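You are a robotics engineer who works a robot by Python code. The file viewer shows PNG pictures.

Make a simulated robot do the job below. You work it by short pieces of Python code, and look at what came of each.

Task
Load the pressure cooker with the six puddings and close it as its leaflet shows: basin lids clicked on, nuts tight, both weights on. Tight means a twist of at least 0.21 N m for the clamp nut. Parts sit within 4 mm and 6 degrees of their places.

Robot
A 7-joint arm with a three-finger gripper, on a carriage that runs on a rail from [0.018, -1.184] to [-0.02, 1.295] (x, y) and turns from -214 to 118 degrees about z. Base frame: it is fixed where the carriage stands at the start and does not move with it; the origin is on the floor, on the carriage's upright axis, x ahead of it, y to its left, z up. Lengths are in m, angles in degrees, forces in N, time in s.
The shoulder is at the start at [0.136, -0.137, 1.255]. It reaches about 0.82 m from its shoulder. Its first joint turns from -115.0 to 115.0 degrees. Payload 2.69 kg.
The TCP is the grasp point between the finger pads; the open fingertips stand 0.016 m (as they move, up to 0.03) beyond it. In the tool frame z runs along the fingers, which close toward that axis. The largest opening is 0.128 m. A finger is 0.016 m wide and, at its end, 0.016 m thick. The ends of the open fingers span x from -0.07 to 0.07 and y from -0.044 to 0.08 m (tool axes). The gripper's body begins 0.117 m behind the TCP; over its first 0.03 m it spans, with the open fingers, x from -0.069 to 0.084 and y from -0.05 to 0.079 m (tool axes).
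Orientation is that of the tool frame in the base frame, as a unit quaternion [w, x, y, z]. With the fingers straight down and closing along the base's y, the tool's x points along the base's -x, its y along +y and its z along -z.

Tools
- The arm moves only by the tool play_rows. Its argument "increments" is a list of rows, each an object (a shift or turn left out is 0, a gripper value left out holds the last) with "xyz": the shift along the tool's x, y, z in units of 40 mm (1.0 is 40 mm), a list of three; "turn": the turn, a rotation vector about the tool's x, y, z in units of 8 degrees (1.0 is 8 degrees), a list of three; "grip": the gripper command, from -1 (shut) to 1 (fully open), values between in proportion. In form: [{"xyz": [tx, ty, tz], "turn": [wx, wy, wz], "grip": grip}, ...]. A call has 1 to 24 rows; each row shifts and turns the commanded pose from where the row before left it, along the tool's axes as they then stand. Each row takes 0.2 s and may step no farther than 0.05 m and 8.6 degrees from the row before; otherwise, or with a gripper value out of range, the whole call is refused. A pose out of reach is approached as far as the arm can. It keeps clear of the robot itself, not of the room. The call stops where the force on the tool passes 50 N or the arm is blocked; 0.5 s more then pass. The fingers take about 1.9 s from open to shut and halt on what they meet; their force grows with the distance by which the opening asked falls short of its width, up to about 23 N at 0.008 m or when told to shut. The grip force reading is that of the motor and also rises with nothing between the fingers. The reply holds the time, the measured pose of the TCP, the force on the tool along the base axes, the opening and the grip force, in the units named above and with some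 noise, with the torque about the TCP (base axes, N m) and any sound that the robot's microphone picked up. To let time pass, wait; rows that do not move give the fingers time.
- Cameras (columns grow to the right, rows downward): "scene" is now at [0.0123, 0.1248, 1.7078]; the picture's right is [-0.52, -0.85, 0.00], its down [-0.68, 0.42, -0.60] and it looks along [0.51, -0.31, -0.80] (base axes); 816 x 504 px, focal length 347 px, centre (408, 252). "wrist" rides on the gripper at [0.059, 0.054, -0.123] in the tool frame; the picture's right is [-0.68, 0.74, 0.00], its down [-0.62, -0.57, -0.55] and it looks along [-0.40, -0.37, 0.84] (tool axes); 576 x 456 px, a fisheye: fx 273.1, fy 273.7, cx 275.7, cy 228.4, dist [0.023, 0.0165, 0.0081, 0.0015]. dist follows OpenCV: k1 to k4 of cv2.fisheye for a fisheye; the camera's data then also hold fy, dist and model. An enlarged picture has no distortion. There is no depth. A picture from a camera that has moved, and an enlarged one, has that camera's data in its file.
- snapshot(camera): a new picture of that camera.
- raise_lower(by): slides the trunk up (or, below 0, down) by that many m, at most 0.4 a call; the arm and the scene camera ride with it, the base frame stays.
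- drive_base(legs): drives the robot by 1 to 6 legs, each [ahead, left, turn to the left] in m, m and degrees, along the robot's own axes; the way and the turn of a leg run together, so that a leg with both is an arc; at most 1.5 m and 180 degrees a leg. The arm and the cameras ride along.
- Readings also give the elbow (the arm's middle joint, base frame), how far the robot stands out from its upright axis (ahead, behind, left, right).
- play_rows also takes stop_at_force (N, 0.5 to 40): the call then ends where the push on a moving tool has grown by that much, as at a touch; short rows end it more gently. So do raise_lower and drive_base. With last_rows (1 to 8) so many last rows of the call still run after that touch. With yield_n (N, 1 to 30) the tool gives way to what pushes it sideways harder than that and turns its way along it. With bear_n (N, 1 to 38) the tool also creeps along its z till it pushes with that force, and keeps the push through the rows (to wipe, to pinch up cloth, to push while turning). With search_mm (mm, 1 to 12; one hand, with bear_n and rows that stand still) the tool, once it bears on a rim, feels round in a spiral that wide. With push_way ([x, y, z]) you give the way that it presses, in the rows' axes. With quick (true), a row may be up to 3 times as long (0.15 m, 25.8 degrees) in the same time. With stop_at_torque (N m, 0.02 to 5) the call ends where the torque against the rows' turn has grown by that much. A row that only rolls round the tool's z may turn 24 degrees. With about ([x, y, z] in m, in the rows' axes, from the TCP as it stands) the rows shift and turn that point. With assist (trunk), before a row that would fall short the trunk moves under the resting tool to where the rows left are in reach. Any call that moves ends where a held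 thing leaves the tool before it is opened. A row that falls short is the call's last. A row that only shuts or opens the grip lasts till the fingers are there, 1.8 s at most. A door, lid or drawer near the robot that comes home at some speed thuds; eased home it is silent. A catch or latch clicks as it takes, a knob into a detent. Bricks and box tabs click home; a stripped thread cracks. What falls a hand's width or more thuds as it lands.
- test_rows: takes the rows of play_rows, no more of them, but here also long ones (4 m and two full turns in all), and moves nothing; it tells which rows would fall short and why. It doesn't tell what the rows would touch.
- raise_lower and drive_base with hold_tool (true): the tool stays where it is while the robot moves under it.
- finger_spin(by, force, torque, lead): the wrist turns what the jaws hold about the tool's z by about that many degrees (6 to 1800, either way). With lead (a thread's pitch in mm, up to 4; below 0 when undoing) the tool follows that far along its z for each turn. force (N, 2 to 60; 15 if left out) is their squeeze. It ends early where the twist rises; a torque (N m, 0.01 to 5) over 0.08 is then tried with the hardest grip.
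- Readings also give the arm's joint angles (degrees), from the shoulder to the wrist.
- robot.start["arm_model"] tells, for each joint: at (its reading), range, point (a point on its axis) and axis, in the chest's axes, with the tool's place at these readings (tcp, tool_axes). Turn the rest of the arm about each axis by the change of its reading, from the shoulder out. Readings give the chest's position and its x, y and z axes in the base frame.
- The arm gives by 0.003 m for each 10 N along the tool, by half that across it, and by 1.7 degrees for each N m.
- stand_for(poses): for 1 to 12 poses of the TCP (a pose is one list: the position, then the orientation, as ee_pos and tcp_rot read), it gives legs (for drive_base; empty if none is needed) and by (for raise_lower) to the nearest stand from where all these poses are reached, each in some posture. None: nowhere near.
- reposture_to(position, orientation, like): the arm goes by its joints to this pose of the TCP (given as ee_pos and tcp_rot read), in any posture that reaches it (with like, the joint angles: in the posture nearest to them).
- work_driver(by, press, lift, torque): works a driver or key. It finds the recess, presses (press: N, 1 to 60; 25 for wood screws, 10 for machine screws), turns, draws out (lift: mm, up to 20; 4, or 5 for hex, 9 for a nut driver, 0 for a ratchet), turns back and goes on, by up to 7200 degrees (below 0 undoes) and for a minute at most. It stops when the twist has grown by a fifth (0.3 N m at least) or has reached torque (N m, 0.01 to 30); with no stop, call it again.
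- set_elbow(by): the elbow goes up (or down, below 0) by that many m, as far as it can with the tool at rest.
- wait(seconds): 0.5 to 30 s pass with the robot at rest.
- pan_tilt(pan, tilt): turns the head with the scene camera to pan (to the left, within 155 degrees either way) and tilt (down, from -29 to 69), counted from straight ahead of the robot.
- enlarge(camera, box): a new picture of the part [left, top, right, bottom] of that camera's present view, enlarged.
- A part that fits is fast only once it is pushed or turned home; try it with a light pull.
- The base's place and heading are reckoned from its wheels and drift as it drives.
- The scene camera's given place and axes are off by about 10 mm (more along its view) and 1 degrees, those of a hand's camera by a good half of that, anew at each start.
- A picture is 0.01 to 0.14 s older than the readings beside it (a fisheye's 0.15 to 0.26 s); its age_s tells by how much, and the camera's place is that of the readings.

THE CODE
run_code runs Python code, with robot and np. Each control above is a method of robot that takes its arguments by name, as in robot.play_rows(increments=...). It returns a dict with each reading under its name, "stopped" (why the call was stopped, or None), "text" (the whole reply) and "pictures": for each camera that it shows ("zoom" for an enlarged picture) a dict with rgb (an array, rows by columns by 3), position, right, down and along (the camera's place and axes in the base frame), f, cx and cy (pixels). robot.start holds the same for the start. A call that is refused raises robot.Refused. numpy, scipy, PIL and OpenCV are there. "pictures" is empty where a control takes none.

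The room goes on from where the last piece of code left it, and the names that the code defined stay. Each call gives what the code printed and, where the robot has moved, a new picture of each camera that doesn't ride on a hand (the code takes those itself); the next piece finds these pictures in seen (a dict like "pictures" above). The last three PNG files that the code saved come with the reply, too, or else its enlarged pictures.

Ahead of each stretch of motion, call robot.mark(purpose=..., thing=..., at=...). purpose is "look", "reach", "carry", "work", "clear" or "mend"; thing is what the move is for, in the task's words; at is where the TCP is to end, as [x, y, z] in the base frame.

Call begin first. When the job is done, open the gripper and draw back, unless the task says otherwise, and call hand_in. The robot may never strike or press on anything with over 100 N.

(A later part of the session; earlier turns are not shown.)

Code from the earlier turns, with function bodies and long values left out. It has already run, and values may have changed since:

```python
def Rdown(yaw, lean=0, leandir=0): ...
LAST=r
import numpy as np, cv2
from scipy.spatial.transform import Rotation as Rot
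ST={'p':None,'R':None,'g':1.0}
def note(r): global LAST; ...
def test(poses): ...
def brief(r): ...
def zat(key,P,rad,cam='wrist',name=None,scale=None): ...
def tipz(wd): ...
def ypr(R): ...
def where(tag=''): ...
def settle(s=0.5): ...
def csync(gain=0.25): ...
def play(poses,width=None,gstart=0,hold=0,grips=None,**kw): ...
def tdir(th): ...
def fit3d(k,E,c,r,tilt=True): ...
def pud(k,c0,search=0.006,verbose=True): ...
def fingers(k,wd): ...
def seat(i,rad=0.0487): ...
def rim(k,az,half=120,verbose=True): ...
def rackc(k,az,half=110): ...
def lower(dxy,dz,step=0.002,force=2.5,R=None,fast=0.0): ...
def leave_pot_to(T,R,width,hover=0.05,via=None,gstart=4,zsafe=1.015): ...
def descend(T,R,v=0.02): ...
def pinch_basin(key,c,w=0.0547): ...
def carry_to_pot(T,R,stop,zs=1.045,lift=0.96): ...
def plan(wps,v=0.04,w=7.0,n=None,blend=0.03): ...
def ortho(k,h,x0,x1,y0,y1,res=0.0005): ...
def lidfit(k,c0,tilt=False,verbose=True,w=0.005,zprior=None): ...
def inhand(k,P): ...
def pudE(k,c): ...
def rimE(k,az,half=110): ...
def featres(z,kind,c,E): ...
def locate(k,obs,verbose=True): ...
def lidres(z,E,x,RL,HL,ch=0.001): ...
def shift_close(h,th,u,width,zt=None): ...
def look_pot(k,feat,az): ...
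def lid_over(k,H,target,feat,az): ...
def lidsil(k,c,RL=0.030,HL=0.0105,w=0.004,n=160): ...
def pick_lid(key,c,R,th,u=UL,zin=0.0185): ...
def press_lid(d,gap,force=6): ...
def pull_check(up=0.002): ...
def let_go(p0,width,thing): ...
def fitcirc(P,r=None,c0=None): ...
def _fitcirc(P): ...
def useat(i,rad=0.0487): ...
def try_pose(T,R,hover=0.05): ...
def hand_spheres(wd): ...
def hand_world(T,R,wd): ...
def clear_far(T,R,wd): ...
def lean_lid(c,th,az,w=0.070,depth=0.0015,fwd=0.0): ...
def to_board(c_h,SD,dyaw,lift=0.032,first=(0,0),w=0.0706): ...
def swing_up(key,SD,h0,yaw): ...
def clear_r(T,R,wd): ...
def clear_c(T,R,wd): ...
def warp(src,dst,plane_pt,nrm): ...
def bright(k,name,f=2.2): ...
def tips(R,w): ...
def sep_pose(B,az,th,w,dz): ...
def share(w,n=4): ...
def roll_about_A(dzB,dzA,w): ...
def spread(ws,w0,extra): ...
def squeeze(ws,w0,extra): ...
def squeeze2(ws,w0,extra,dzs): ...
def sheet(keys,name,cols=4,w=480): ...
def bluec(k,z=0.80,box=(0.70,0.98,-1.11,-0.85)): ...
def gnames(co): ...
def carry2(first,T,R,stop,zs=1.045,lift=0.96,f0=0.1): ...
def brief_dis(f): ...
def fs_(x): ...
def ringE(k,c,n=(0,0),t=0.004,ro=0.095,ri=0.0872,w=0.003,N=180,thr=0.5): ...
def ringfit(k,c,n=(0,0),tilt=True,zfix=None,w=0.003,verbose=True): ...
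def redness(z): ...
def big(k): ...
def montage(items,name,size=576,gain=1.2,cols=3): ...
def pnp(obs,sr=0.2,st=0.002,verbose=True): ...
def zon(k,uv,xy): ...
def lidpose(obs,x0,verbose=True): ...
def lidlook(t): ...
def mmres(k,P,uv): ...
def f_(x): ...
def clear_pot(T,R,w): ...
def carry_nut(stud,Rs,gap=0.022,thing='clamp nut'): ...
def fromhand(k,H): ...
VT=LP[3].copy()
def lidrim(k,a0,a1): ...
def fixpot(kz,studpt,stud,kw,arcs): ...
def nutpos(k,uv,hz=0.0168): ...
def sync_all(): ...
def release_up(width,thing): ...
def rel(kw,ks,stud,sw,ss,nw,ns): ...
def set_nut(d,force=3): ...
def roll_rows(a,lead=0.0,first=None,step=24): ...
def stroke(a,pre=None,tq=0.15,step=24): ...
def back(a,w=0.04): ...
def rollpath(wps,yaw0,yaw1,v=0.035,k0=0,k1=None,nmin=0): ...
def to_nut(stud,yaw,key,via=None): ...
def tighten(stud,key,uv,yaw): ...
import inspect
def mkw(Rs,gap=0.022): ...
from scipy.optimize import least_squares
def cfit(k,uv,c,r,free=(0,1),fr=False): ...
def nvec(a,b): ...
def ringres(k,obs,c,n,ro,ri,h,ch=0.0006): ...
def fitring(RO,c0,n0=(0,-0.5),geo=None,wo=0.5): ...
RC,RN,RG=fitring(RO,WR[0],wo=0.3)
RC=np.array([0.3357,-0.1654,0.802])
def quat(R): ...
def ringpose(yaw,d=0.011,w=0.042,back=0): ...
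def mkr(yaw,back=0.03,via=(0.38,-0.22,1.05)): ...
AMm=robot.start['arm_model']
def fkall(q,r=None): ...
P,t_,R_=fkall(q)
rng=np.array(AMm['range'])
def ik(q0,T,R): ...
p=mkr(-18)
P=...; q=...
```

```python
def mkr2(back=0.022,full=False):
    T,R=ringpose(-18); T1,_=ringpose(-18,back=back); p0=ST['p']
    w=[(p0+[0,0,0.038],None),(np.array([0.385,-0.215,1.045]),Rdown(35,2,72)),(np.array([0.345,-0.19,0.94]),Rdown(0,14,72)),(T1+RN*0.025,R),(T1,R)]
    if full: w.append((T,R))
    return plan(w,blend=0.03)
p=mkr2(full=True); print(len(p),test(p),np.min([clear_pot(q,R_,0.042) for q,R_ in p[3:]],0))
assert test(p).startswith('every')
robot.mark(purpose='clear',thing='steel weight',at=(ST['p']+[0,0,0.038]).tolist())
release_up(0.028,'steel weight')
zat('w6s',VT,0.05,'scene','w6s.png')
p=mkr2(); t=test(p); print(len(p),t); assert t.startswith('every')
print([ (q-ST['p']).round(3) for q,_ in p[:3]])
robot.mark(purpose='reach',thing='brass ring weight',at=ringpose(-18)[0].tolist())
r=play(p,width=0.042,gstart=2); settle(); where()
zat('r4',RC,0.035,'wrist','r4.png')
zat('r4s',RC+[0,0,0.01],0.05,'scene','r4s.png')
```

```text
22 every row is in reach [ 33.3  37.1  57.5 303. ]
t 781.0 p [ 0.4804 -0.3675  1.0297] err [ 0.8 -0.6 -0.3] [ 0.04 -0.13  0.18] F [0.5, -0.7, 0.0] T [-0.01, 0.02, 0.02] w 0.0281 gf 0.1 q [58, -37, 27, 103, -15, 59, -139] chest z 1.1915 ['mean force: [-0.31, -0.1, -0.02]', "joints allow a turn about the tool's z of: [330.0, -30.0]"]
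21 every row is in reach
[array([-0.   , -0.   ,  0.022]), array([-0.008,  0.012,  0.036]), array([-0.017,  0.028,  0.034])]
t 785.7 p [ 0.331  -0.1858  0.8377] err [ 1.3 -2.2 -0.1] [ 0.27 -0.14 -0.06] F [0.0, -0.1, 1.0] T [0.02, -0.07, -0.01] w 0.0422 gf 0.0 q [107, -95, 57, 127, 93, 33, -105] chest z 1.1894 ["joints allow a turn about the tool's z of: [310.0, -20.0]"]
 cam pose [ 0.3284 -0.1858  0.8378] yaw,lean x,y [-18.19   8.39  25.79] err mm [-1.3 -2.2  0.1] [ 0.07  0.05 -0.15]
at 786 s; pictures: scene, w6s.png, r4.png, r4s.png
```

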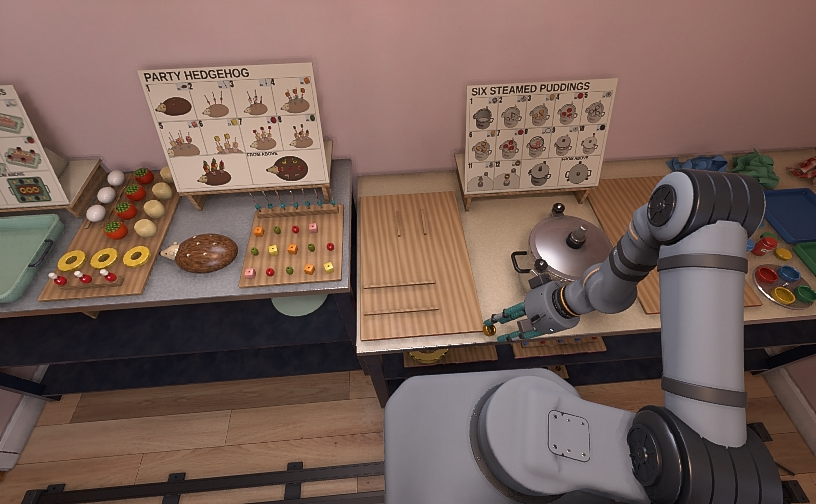

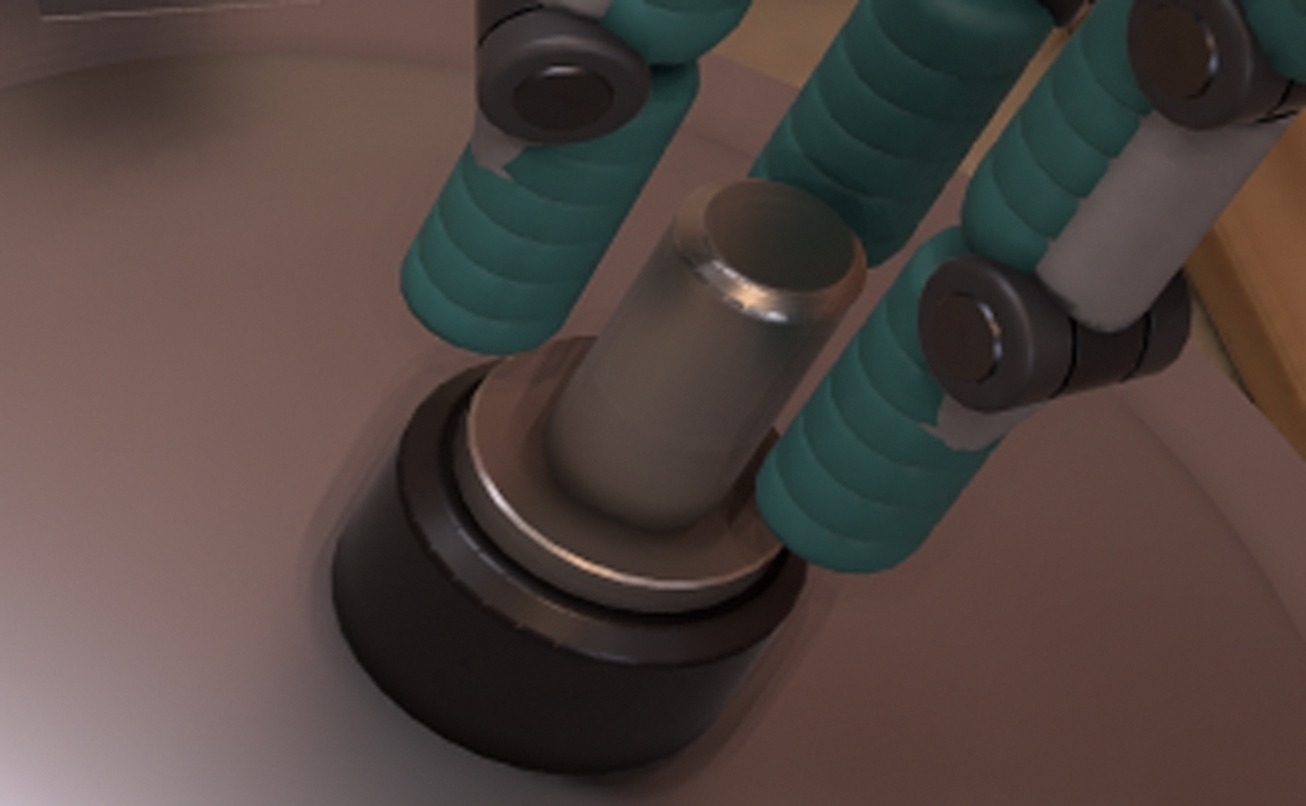

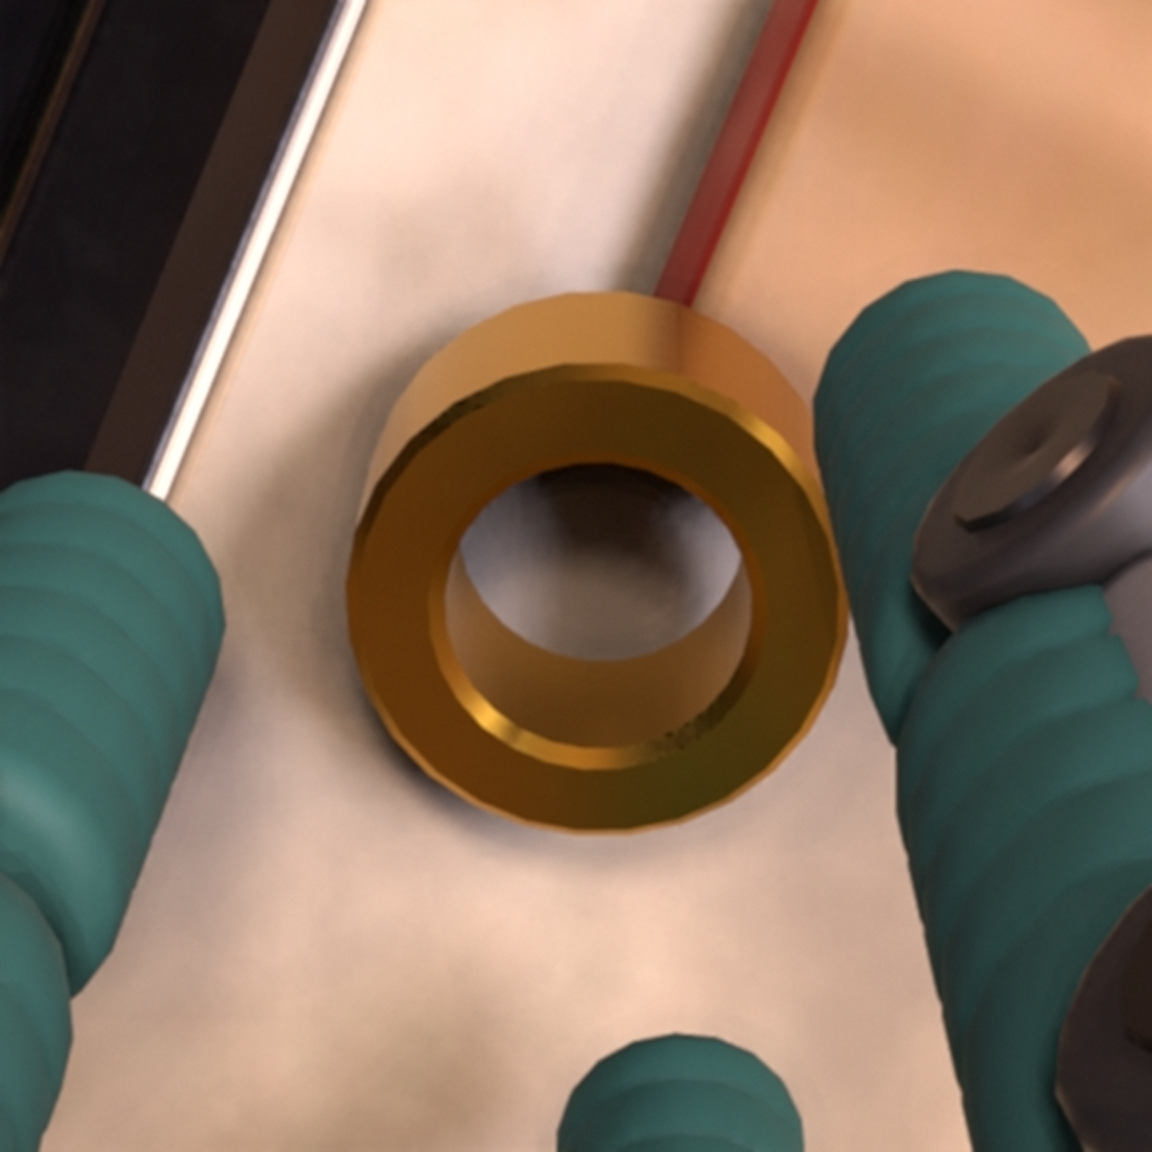

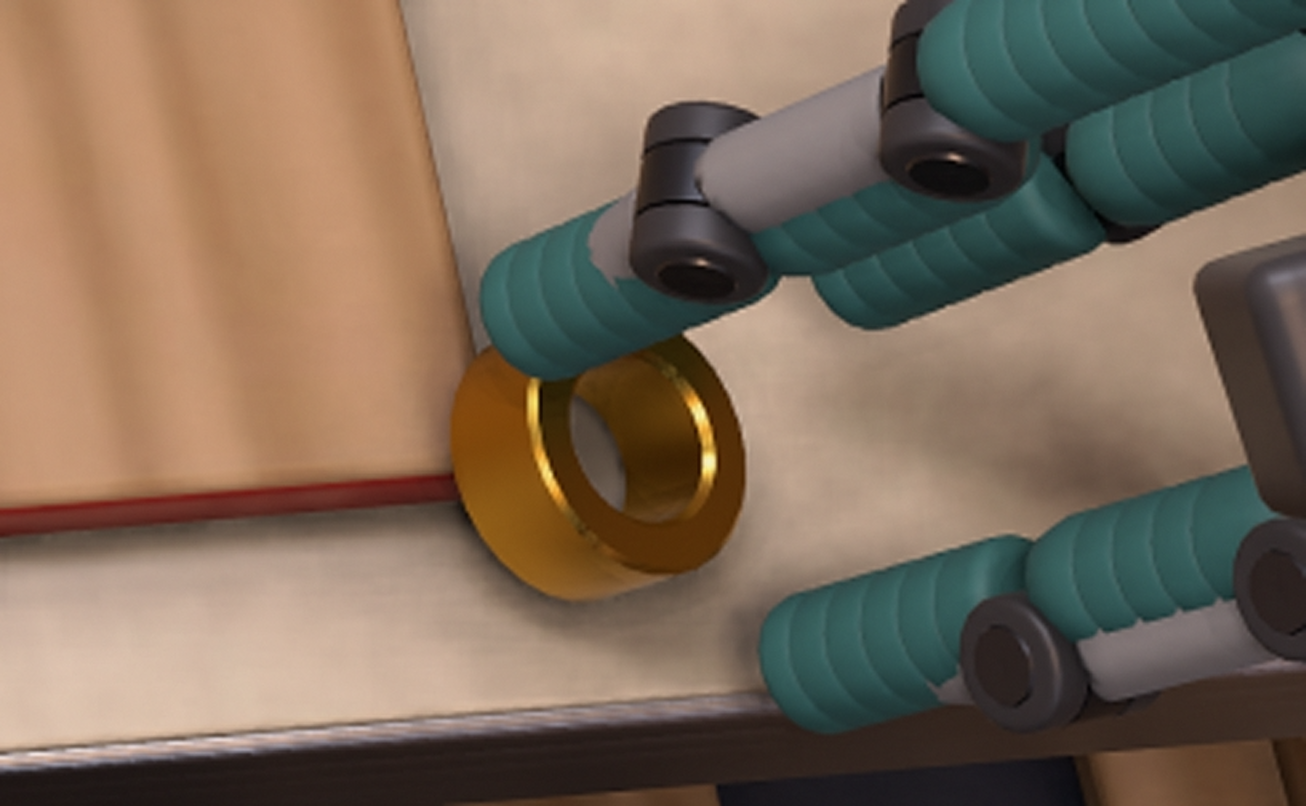

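```python
O4={'r4':dict(to=[(346,597),(353,540),(385,470),(440,412),(520,373),(600,363),(680,377),(755,415),(810,480),(840,560),(847,620),(830,690),(780,765),(700,813),(600,833),(500,817),(420,768),(365,690)],
 bo=[(392,405),(440,350),(500,313),(590,293),(660,298),(740,335),(795,392)],
 ti=[(428,600),(437,660),(470,718),(530,756),(600,770),(670,756),(730,712),(760,650),(766,600),(745,530),(690,478),(600,451),(510,475),(450,535)],
 bi=[(465,565),(490,612),(540,648),(600,661),(660,650),(712,612),(740,565)])}
out={}
for ro_ in (0.0155,0.0157,0.016):
    def f(x): return ringres('r4',O4['r4'],x[:3],nvec(*x[3:5]),ro_,x[5],x[6])
    s=least_squares(f,np.r_[RC,RN[:2]/RN[2],0.0099,0.016],x_scale=[1e-3]*3+[.02,.02,1e-3,1e-3],loss='soft_l1',f_scale=0.1)
    c=s.x[:3]; n=nvec(*s.x[3:5]); u=np.array([0,0,-1.])+n*n[2]; u/=np.linalg.norm(u)
    h_=np.ravel(inhand('r4',c)); hn=np.ravel(inhand('r4',c-n*0.1))-h_
    print(ro_,c.round(4),n.round(3),s.x[5:].round(5),'rms',np.sqrt(np.mean(s.fun**2)).round(3),'low',(c-n*s.x[6]+u*ro_).round(4),'in hand',(h_*1000).round(1),'axis deg',np.degrees(hn[:2]/hn[2]).round(1))
    out[ro_]=(c,n,h_,hn)
# cross-check by the scene picture: fingertips against ring
w=0.0422; 
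def tipc(k,az,w): 
    a=np.radians(az); return np.array([np.cos(a)*(w/2+0.008),np.sin(a)*(w/2+0.008),tipz(w)])
curves=[]
for az in (90,-30,-150):
    t=tipc('r4',az,w); a=np.linspace(0,2*np.pi,60)
    curves.append(fromhand('r4',t+np.c_[0.008*np.cos(a),0.008*np.sin(a),-0.002+0*a]))
c,n,_,_=out[0.0157]; e1=np.cross(n,[0,0,1]); e1/=np.linalg.norm(e1); e2=np.cross(n,e1); a=np.linspace(0,2*np.pi,90)[:,None]
for dz in (0.0006,0.0154): curves.append(c-n*dz+0.0157*(e1*np.cos(a)+e2*np.sin(a)))
montage([('r4s',curves,[])],'m1.png',size=1306); montage([('r4',curves,[])],'m2.png',size=800)
```

```text
0.0155 [ 0.3337 -0.1664  0.8047] [-0.162 -0.435  0.885] [0.0098 0.0167] rms 0.11 low [ 0.3316 -0.172   0.7827] in hand [ 1.5  2.9 39.1] axis deg [-1.1 -0.6]
0.0157 [ 0.3345 -0.1662  0.8026] [-0.162 -0.435  0.886] [0.01  0.017] rms 0.112 low [ 0.3323 -0.1718  0.7803] in hand [ 0.9  2.3 41.2] axis deg [-1.1 -0.6]
0.016 [ 0.3356 -0.1658  0.7994] [-0.163 -0.434  0.886] [0.0101 0.0174] rms 0.116 low [ 0.3334 -0.1716  0.7766] in hand [-0.1  1.3 44.4] axis deg [-1.1 -0.6]
at 786 s; pictures: m1.png, m2.png
```

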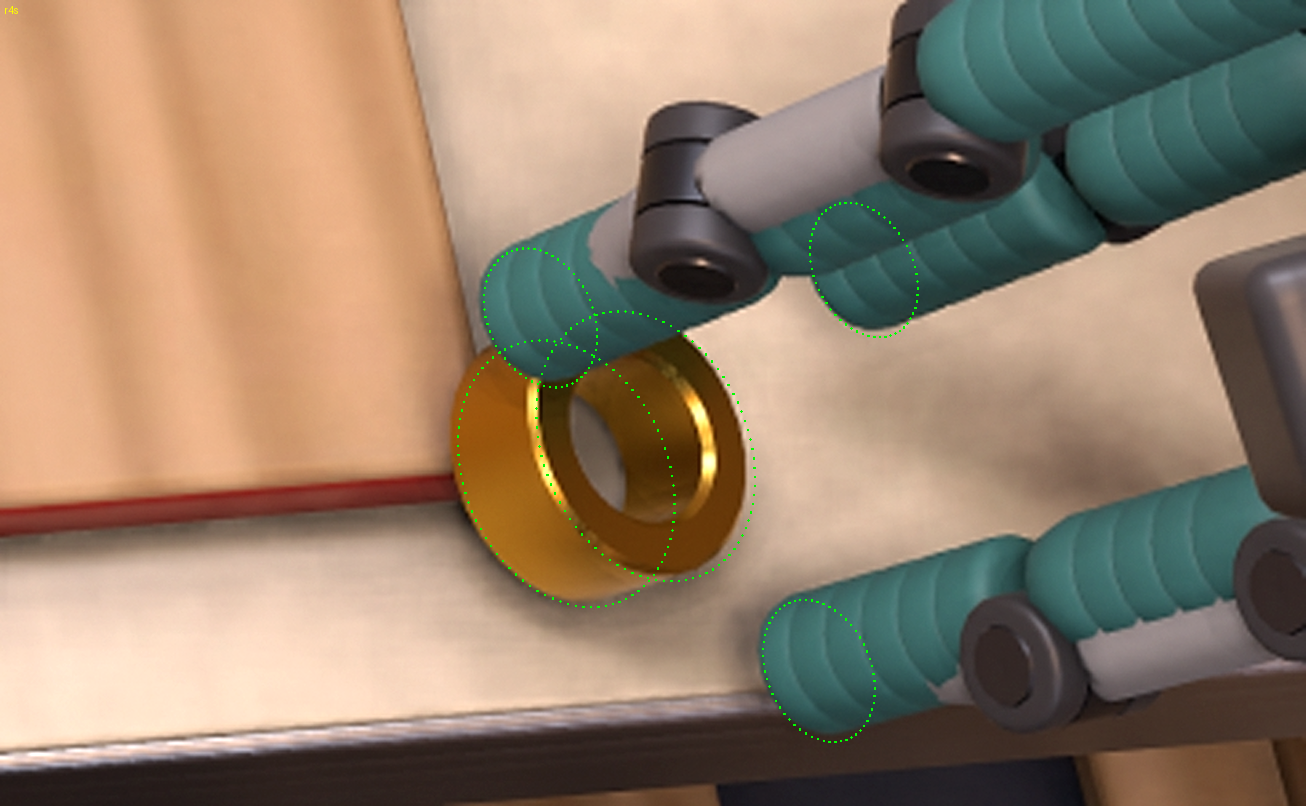

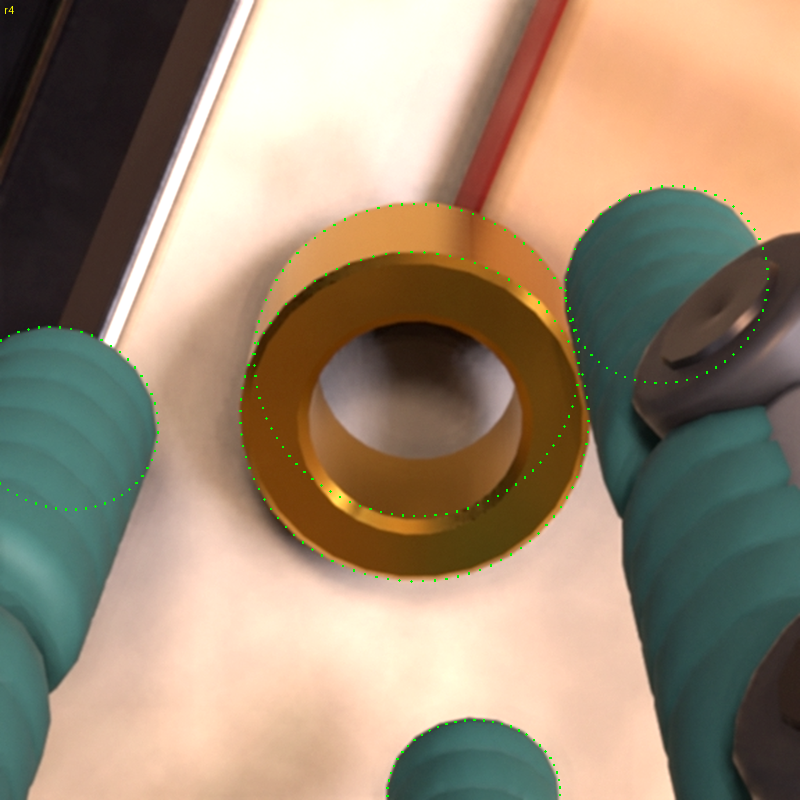

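```python
csync(); R=ST['R']; h_=np.array([0.0007,0.0021,0.0419]); sh=h_-[0,0,tipz(0.042)-0.011]
for az in (90,-30,-150):
    t=np.ravel(fromhand('r4',tipc('r4',az,0.042)+sh-[0,0,0.001])); print(az,t.round(4),'lowest',round(t[2]-0.007*0.473-0.001*0.88,4))
p0=ST['p'].copy(); T=p0+R.apply(sh)
robot.mark(purpose='reach',thing='brass ring weight',at=T.tolist())
fr=[0.2,0.4,0.6,0.78,0.92,1.0]
p=[(p0+R.apply(np.r_[sh[:2]*min(f*2.5,1),sh[2]*f]),R) for f in fr]; t=test(p); print(t); assert t.startswith('every')
r=play(p,stop_at_force=4); r=settle(); brief(r); where()
zat('r5',RC,0.035,'wrist','r5.png')
zat('r5s',RC,0.04,'scene','r5s.png')
```

```text
90 [ 0.3441 -0.1373  0.8068] lowest 0.8026
-30 [ 0.3083 -0.1658  0.7863] lowest 0.7821
-150 [ 0.356  -0.1815  0.7862] lowest 0.782
every row is in reach
t 787.7 p [ 0.3318 -0.1735  0.8187] err [ 0.1 -0.1  0.4] [ 0.26 -0.15 -0.02] F [-0.3, 0.4, -0.2] T [0.01, -0.01, 0.01] w 0.0422 gf 0.0 q [107, -97, 62, 124, 100, 35, -111] chest z 1.1965 ["joints allow a turn about the tool's z of: [320.0, -40.0]"]
t 788.2 p [ 0.3318 -0.1734  0.8188] err [ 0.1 -0.   0.5] [ 0.26 -0.15 -0.02] F [0.3, -0.6, 0.1] T [-0.03, 0.0, 0.02] w 0.0422 gf 0.1 q [107, -97, 62, 124, 100, 35, -111] chest z 1.1965 ['mean force: [0.18, -0.1, 0.1]']
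 cam pose [ 0.3315 -0.173   0.8173] yaw,lean x,y [-18.21   8.46  25.85] err mm [-0.3  0.4 -1. ] [ 0.12 -0.02 -0.15]
at 788 s; pictures: scene, r5.png, r5s.png
```

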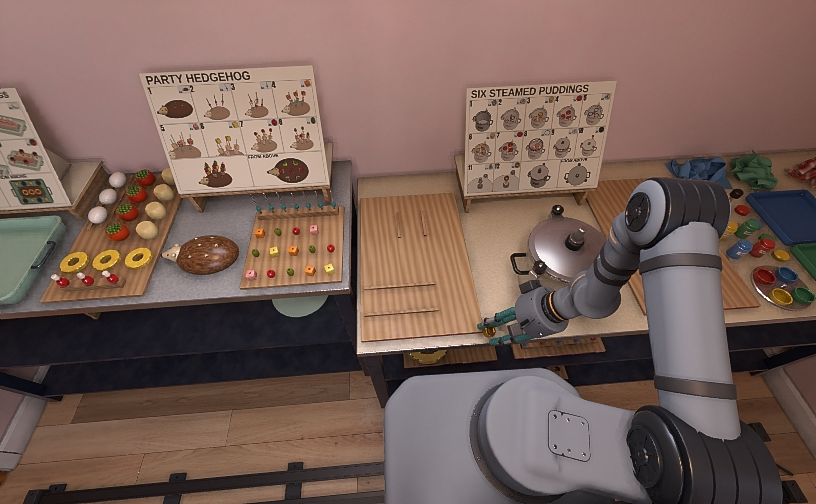

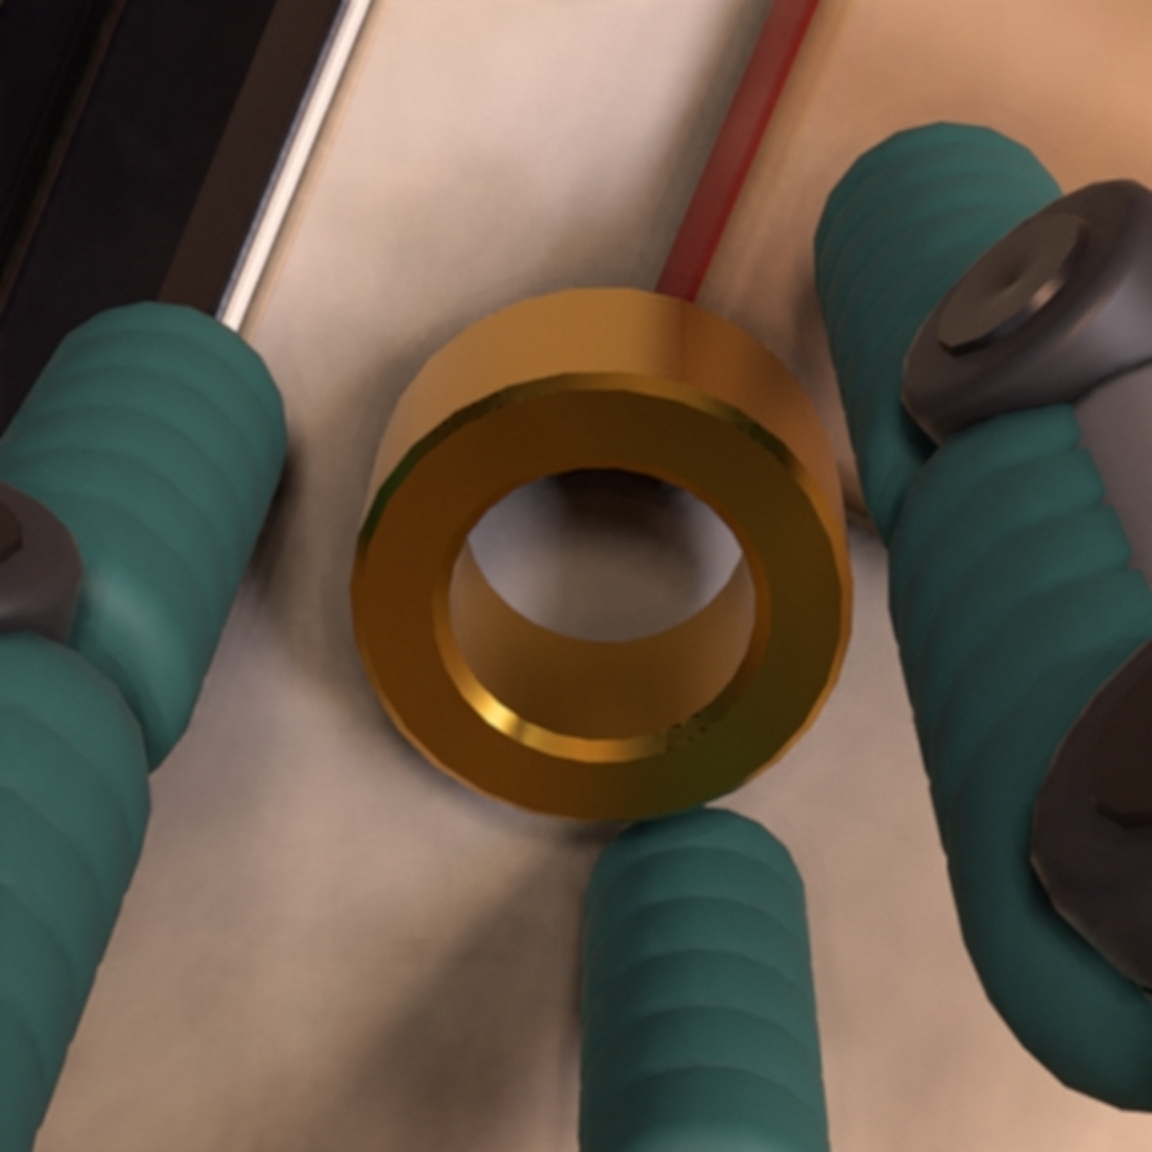

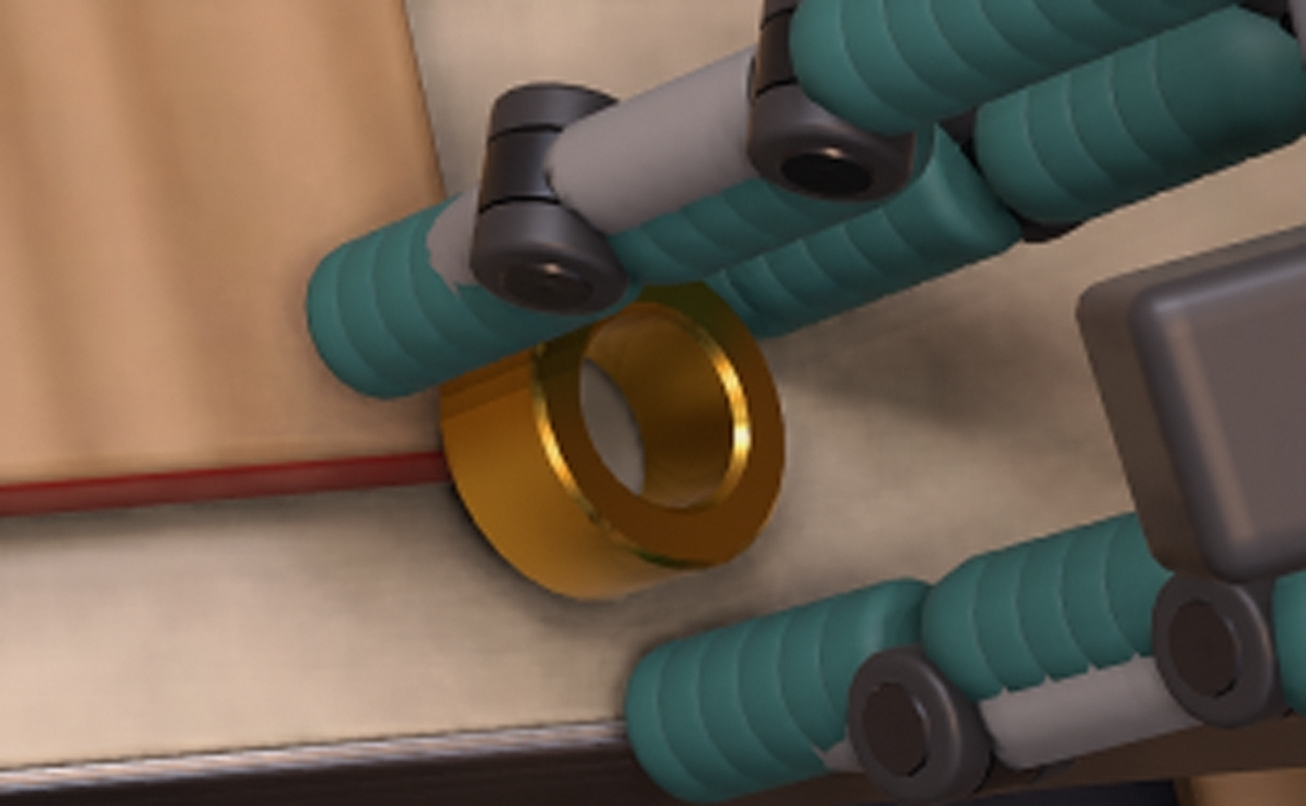

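```python
r=note(robot.play_rows(increments=[{'grip':-1}])); ST['g']=-1; brief(r)
r=robot.wait(seconds=0.5); note(r); brief(r)
zat('r6',RC,0.035,'wrist','r6.png')
zat('r6s',RC,0.04,'scene','r6s.png')
```

```text
t 788.9 p [ 0.3318 -0.1734  0.8187] err [ 0.1 -0.   0.4] [ 0.26 -0.15 -0.02] F [0.8, -0.1, -0.1] T [0.03, 0.02, -0.01] w 0.032 gf 22.8 q [107, -97, 62, 124, 100, 35, -111] chest z 1.1965 ['mean force: [0.02, -0.05, 0.47]', "joints allow a turn about the tool's z of: [320.0, -10.0]"]
t 789.4 p [ 0.3318 -0.1735  0.8187] err [ 0.1 -0.1  0.4] [ 0.26 -0.15 -0.02] F [0.3, -0.5, 0.1] T [-0.01, 0.0, 0.01] w 0.0317 gf 23.0 q [107, -97, 62, 124, 100, 35, -111] chest z 1.1965 ['mean force: [-0.07, -0.12, 0.27]']
at 789 s; pictures: scene, r6.png, r6s.png
```

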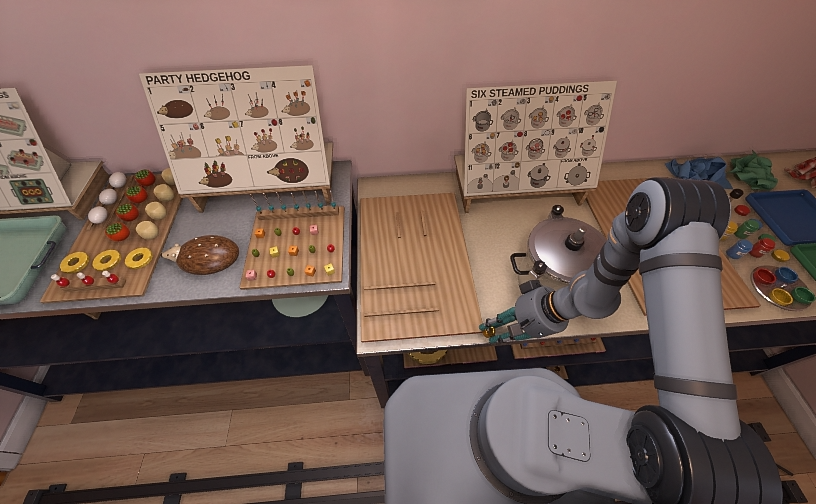

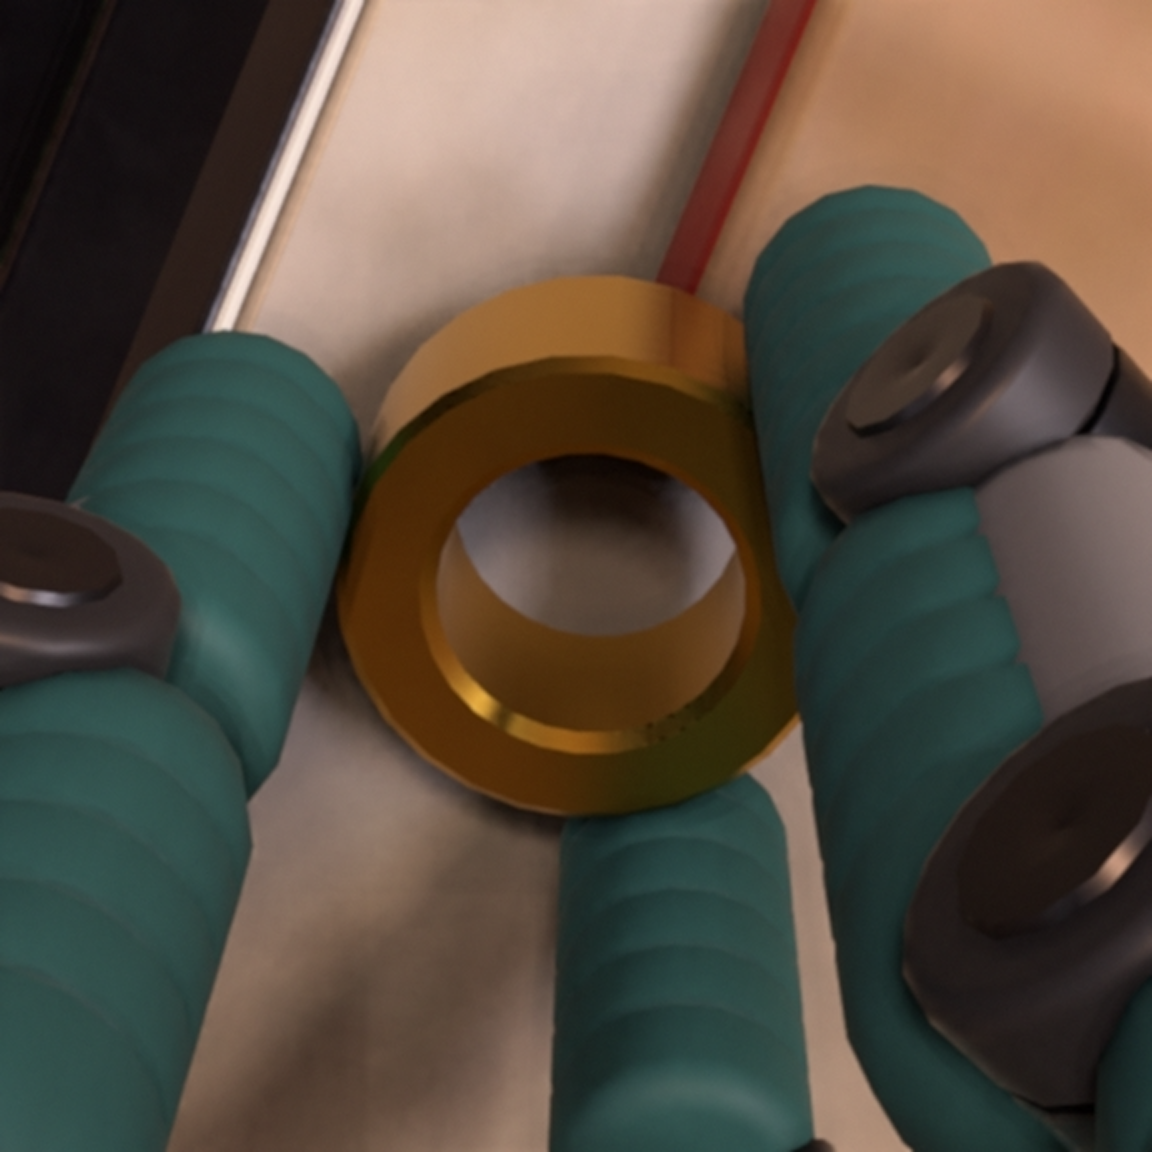

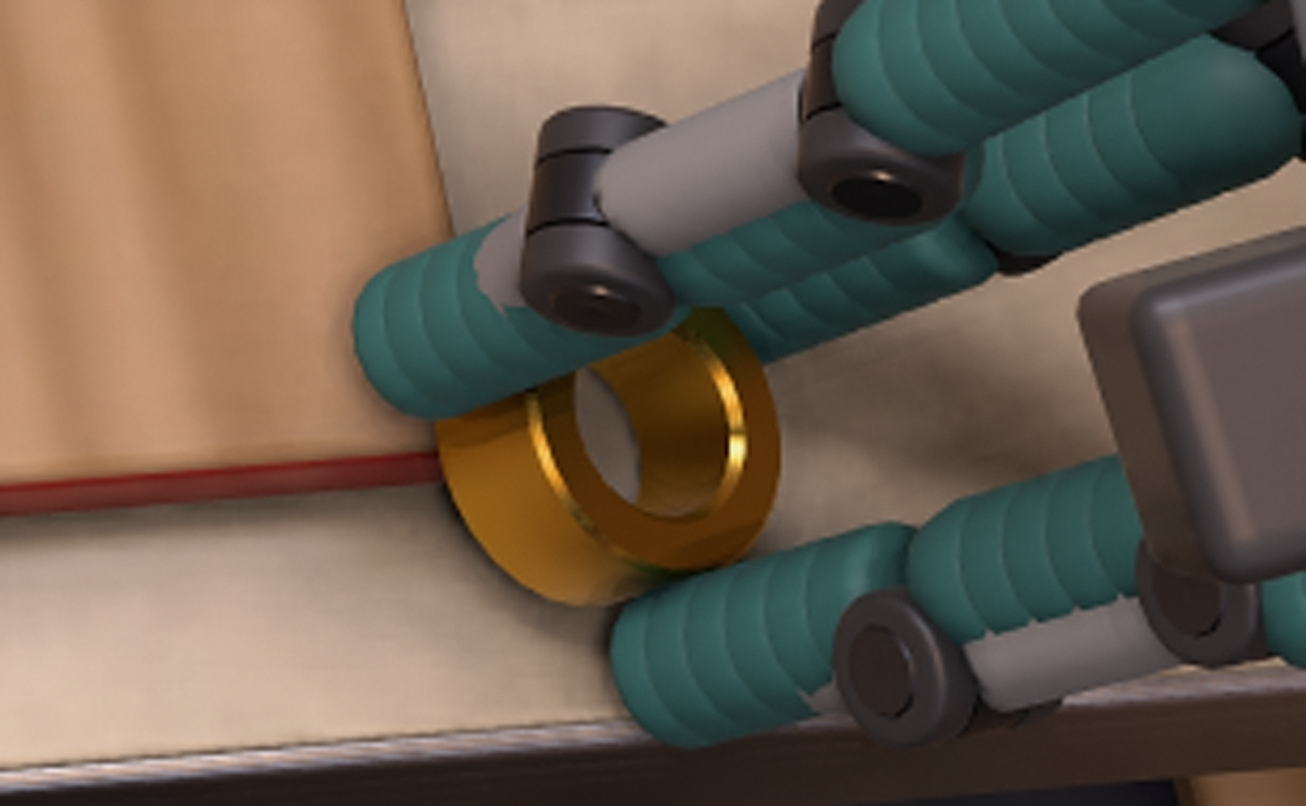

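```python
csync(); p0=ST['p'].copy(); R0=ST['R']; Rs=Rdown(-18)
T=np.array([0.4803,-0.3672,1.018+0.010+0.035])
p=plan([(p0+RN*0.03,R0),(np.array([0.345,-0.19,0.94]),Rdown(-18,14,72)),(np.array([0.385,-0.225,1.05]),Rdown(-18,3,72)),(np.array([0.45,-0.32,1.08]),Rs),(np.r_[T[:2],1.08],Rs),(T,Rs)],blend=0.03,v=0.036)
t=test(p); print(len(p),t,np.min([clear_pot(q,R_,0.032) for q,R_ in p],0)); assert t.startswith('every')
print([q.round(3) for q,_ in p[-5:]])
robot.mark(purpose='carry',thing='brass ring weight',at=(T-[0,0,0.046]).tolist())
r=play(p); r=settle(); brief(r); pr,Rr=where()
SP=np.array([0.4803,-0.3684,1.018])
zat('r7',SP+[0,0,0.005],0.04,'wrist','r7.png')
zat('r7s',SP+[0,0,0.0],0.055,'scene','r7s.png')
```

```text
14 every row is in reach [ 35.6  35.6  64.3 302.7]
[array([ 0.428, -0.288,  1.07 ]), array([ 0.447, -0.315,  1.078]), array([ 0.465, -0.344,  1.08 ]), array([ 0.479, -0.365,  1.074]), array([ 0.48 , -0.367,  1.063])]
t 792.7 p [ 0.4845 -0.3663  1.0656] err [4.2 0.9 2.6] [ 0.11 -0.02  0.28] F [-0.8, -0.5, -1.5] T [-0.02, 0.0, 0.01] w 0.0317 gf 23.0 q [58, -37, 24, 99, -18, 67, -22] chest z 1.1961 ["joints allow a turn about the tool's z of: [200.0, -150.0]"]
t 793.2 p [ 0.4844 -0.3661  1.0659] err [4.1 1.1 2.9] [ 0.23 -0.04  0.28] F [-0.5, -0.5, -1.0] T [-0.01, 0.01, -0.01] w 0.0317 gf 23.1 q [58, -37, 24, 99, -18, 67, -22] chest z 1.1961 ['mean force: [0.19, 0.09, -0.77]']
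 cam pose [ 0.4831 -0.3627  1.0651] yaw,lean x,y [-17.9   -0.04   0.25] err mm [2.8 4.5 2.1] [0.25 0.04 0.1 ]
at 793 s; pictures: scene, r7.png, r7s.png
```

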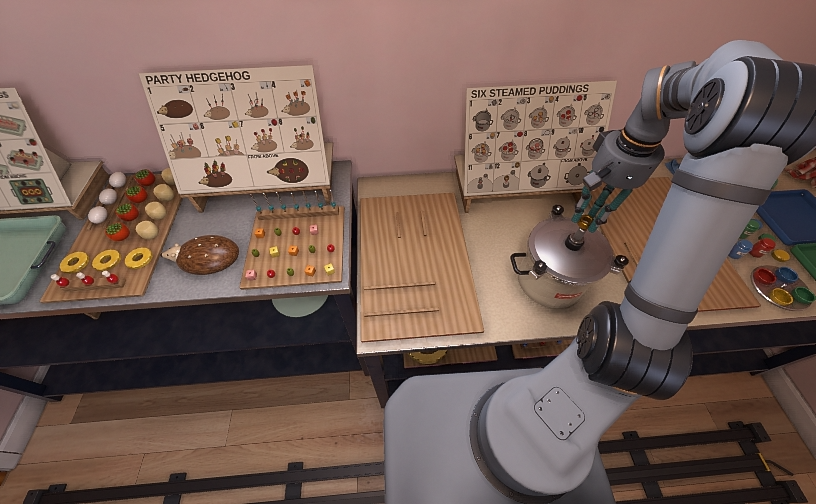

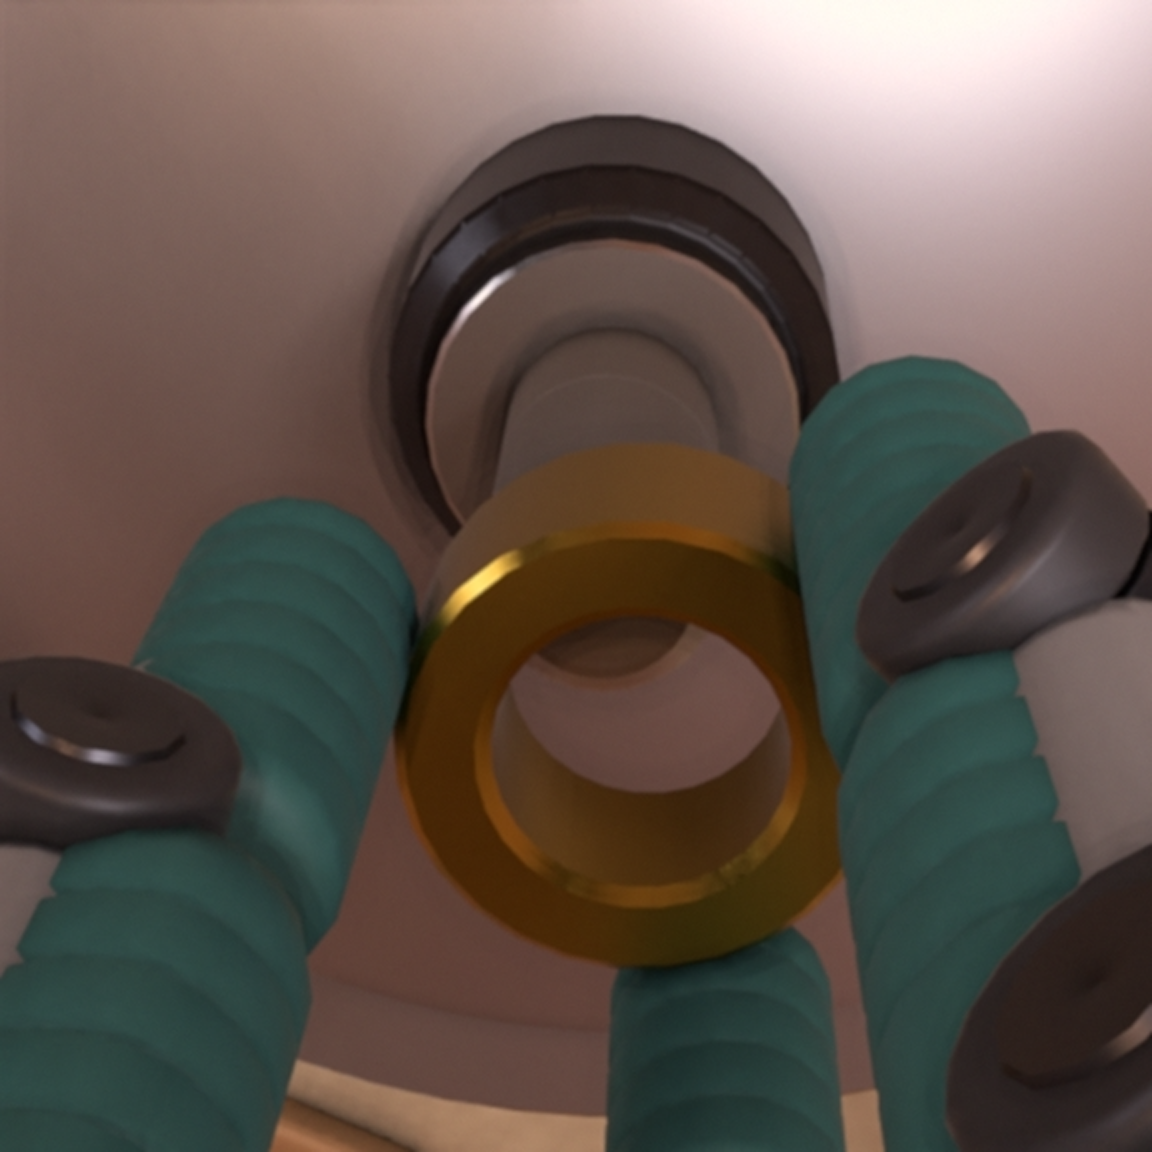

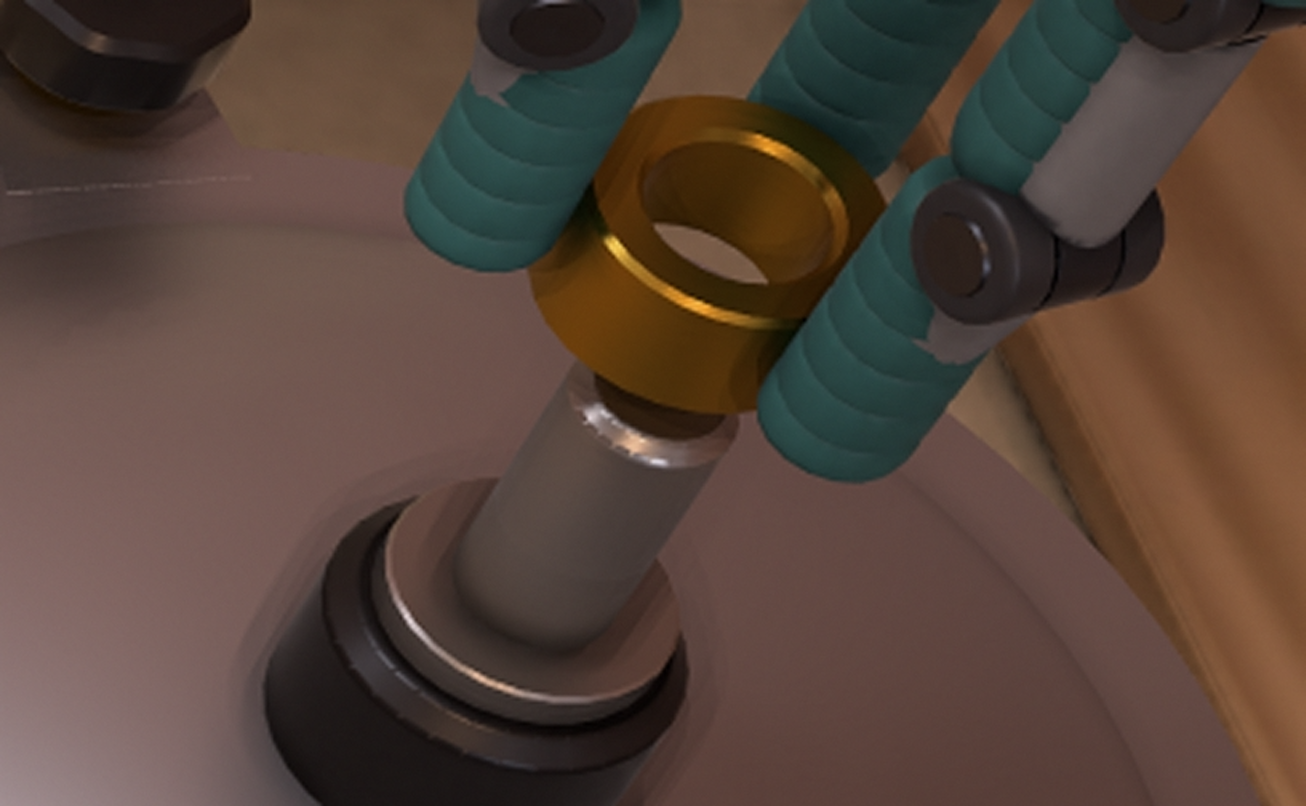

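```python
O7=dict(to=[(394,735),(402,690),(440,610),(520,548),(580,529),(650,522),(720,534),(790,565),(840,875),(790,925),(720,956),(650,967),(570,952),(490,912),(425,835)],
 bo=[(455,537),(500,490),(570,455),(650,442),(720,453),(780,480)],
 ti=[(473,745),(485,810),(520,862),(580,898),(650,907),(720,890),(780,840),(804,770),(795,705),(750,645),(690,613),(635,607),(560,624),(500,675)],
 bi=[(515,700),(535,742),(585,780),(650,794),(710,783),(755,750),(778,715)])
def f(x): return ringres('r7',O7,x[:3],nvec(*x[3:5]),0.0157,x[5],x[6])
s=least_squares(f,np.r_[pr-[0,0,0.018],0,0,0.0099,0.016],x_scale=[1e-3]*3+[.02,.02,1e-3,1e-3],loss='soft_l1',f_scale=0.1)
c7=s.x[:3]; n7=nvec(*s.x[3:5]); print('ring top',c7.round(4),np.degrees(n7[:2]).round(1),s.x[5:].round(4),np.sqrt(np.mean(s.fun**2)).round(3),'in hand',(np.ravel(inhand('r7',c7))*1000).round(1))
b7=c7-n7*0.0165; print('ring bottom',b7.round(4))
fw=[(427,420),(435,365),(470,305),(530,259),(610,238),(680,252),(740,290),(785,350),(799,410),(440,485)]
for z_ in (0.981,0.982,0.983): print('flange top wrist',z_,cfit('r7',fw,np.r_[SP[:2],z_],0.0157,fr=True)[0])
kw_=[(390,380),(400,315),(435,252),(500,197),(560,172),(620,165),(690,180),(760,225),(810,290),(835,360),(405,465),(445,530)]
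print('knob outer',cfit('r7',kw_,np.r_[SP[:2],0.975],0.02,fr=True)[0])
sw_=[(540,655),(570,673),(605,679),(640,672),(670,650),(686,626)]
print('stem top wrist',cfit('r7',sw_,SP,0.0064))
# scene
ts=[(640,185),(660,148),(720,128),(780,140),(830,180),(848,225),(830,268),(770,284),(700,265),(655,225)]
print('ring top inner scene',cfit('r7s',ts,c7,0.0107,fr=True)[0])
bs=[(528,275),(540,315),(580,362),(650,400),(720,414),(755,411)]
print('ring bottom scene',cfit('r7s',bs,b7+[0,0,0.0006],0.0157)[0])
fs=[(386,560),(400,608),(440,655),(510,692),(580,702),(640,688),(675,655),(400,513),(440,486)]
print('flange top scene',cfit('r7s',fs,np.r_[SP[:2],0.982],0.0155,fr=True)[0])
ss=[(594,378),(603,403),(630,425),(665,438),(700,436),(722,420)]
print('stem top scene',cfit('r7s',ss,SP,0.0064)[0])
```

```text
ring top [ 0.4826 -0.3633  1.0467] [-1.2 -0.1] [0.01   0.0158] 0.154 in hand [ 0.6  0.3 18.4]
ring bottom [ 0.4829 -0.3633  1.0302]
flange top wrist 0.981 [ 0.4801 -0.3658  0.0161]
flange top wrist 0.982 [ 0.48   -0.3655  0.0161]
flange top wrist 0.983 [ 0.4798 -0.3651  0.016 ]
knob outer [ 0.4796 -0.3652  0.0198]
stem top wrist (array([ 0.4803, -0.3659]), array([ 0.084 , -0.0034, -0.0471, -0.0207, -0.0307,  0.0986]))
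ring top inner scene [ 0.4832 -0.3667  0.0106]
ring bottom scene [ 0.4835 -0.3665]
flange top scene [ 0.4815 -0.3694  0.0161]
stem top scene [ 0.4807 -0.3684]
at 793 s; pictures: none, as the robot has not moved
```

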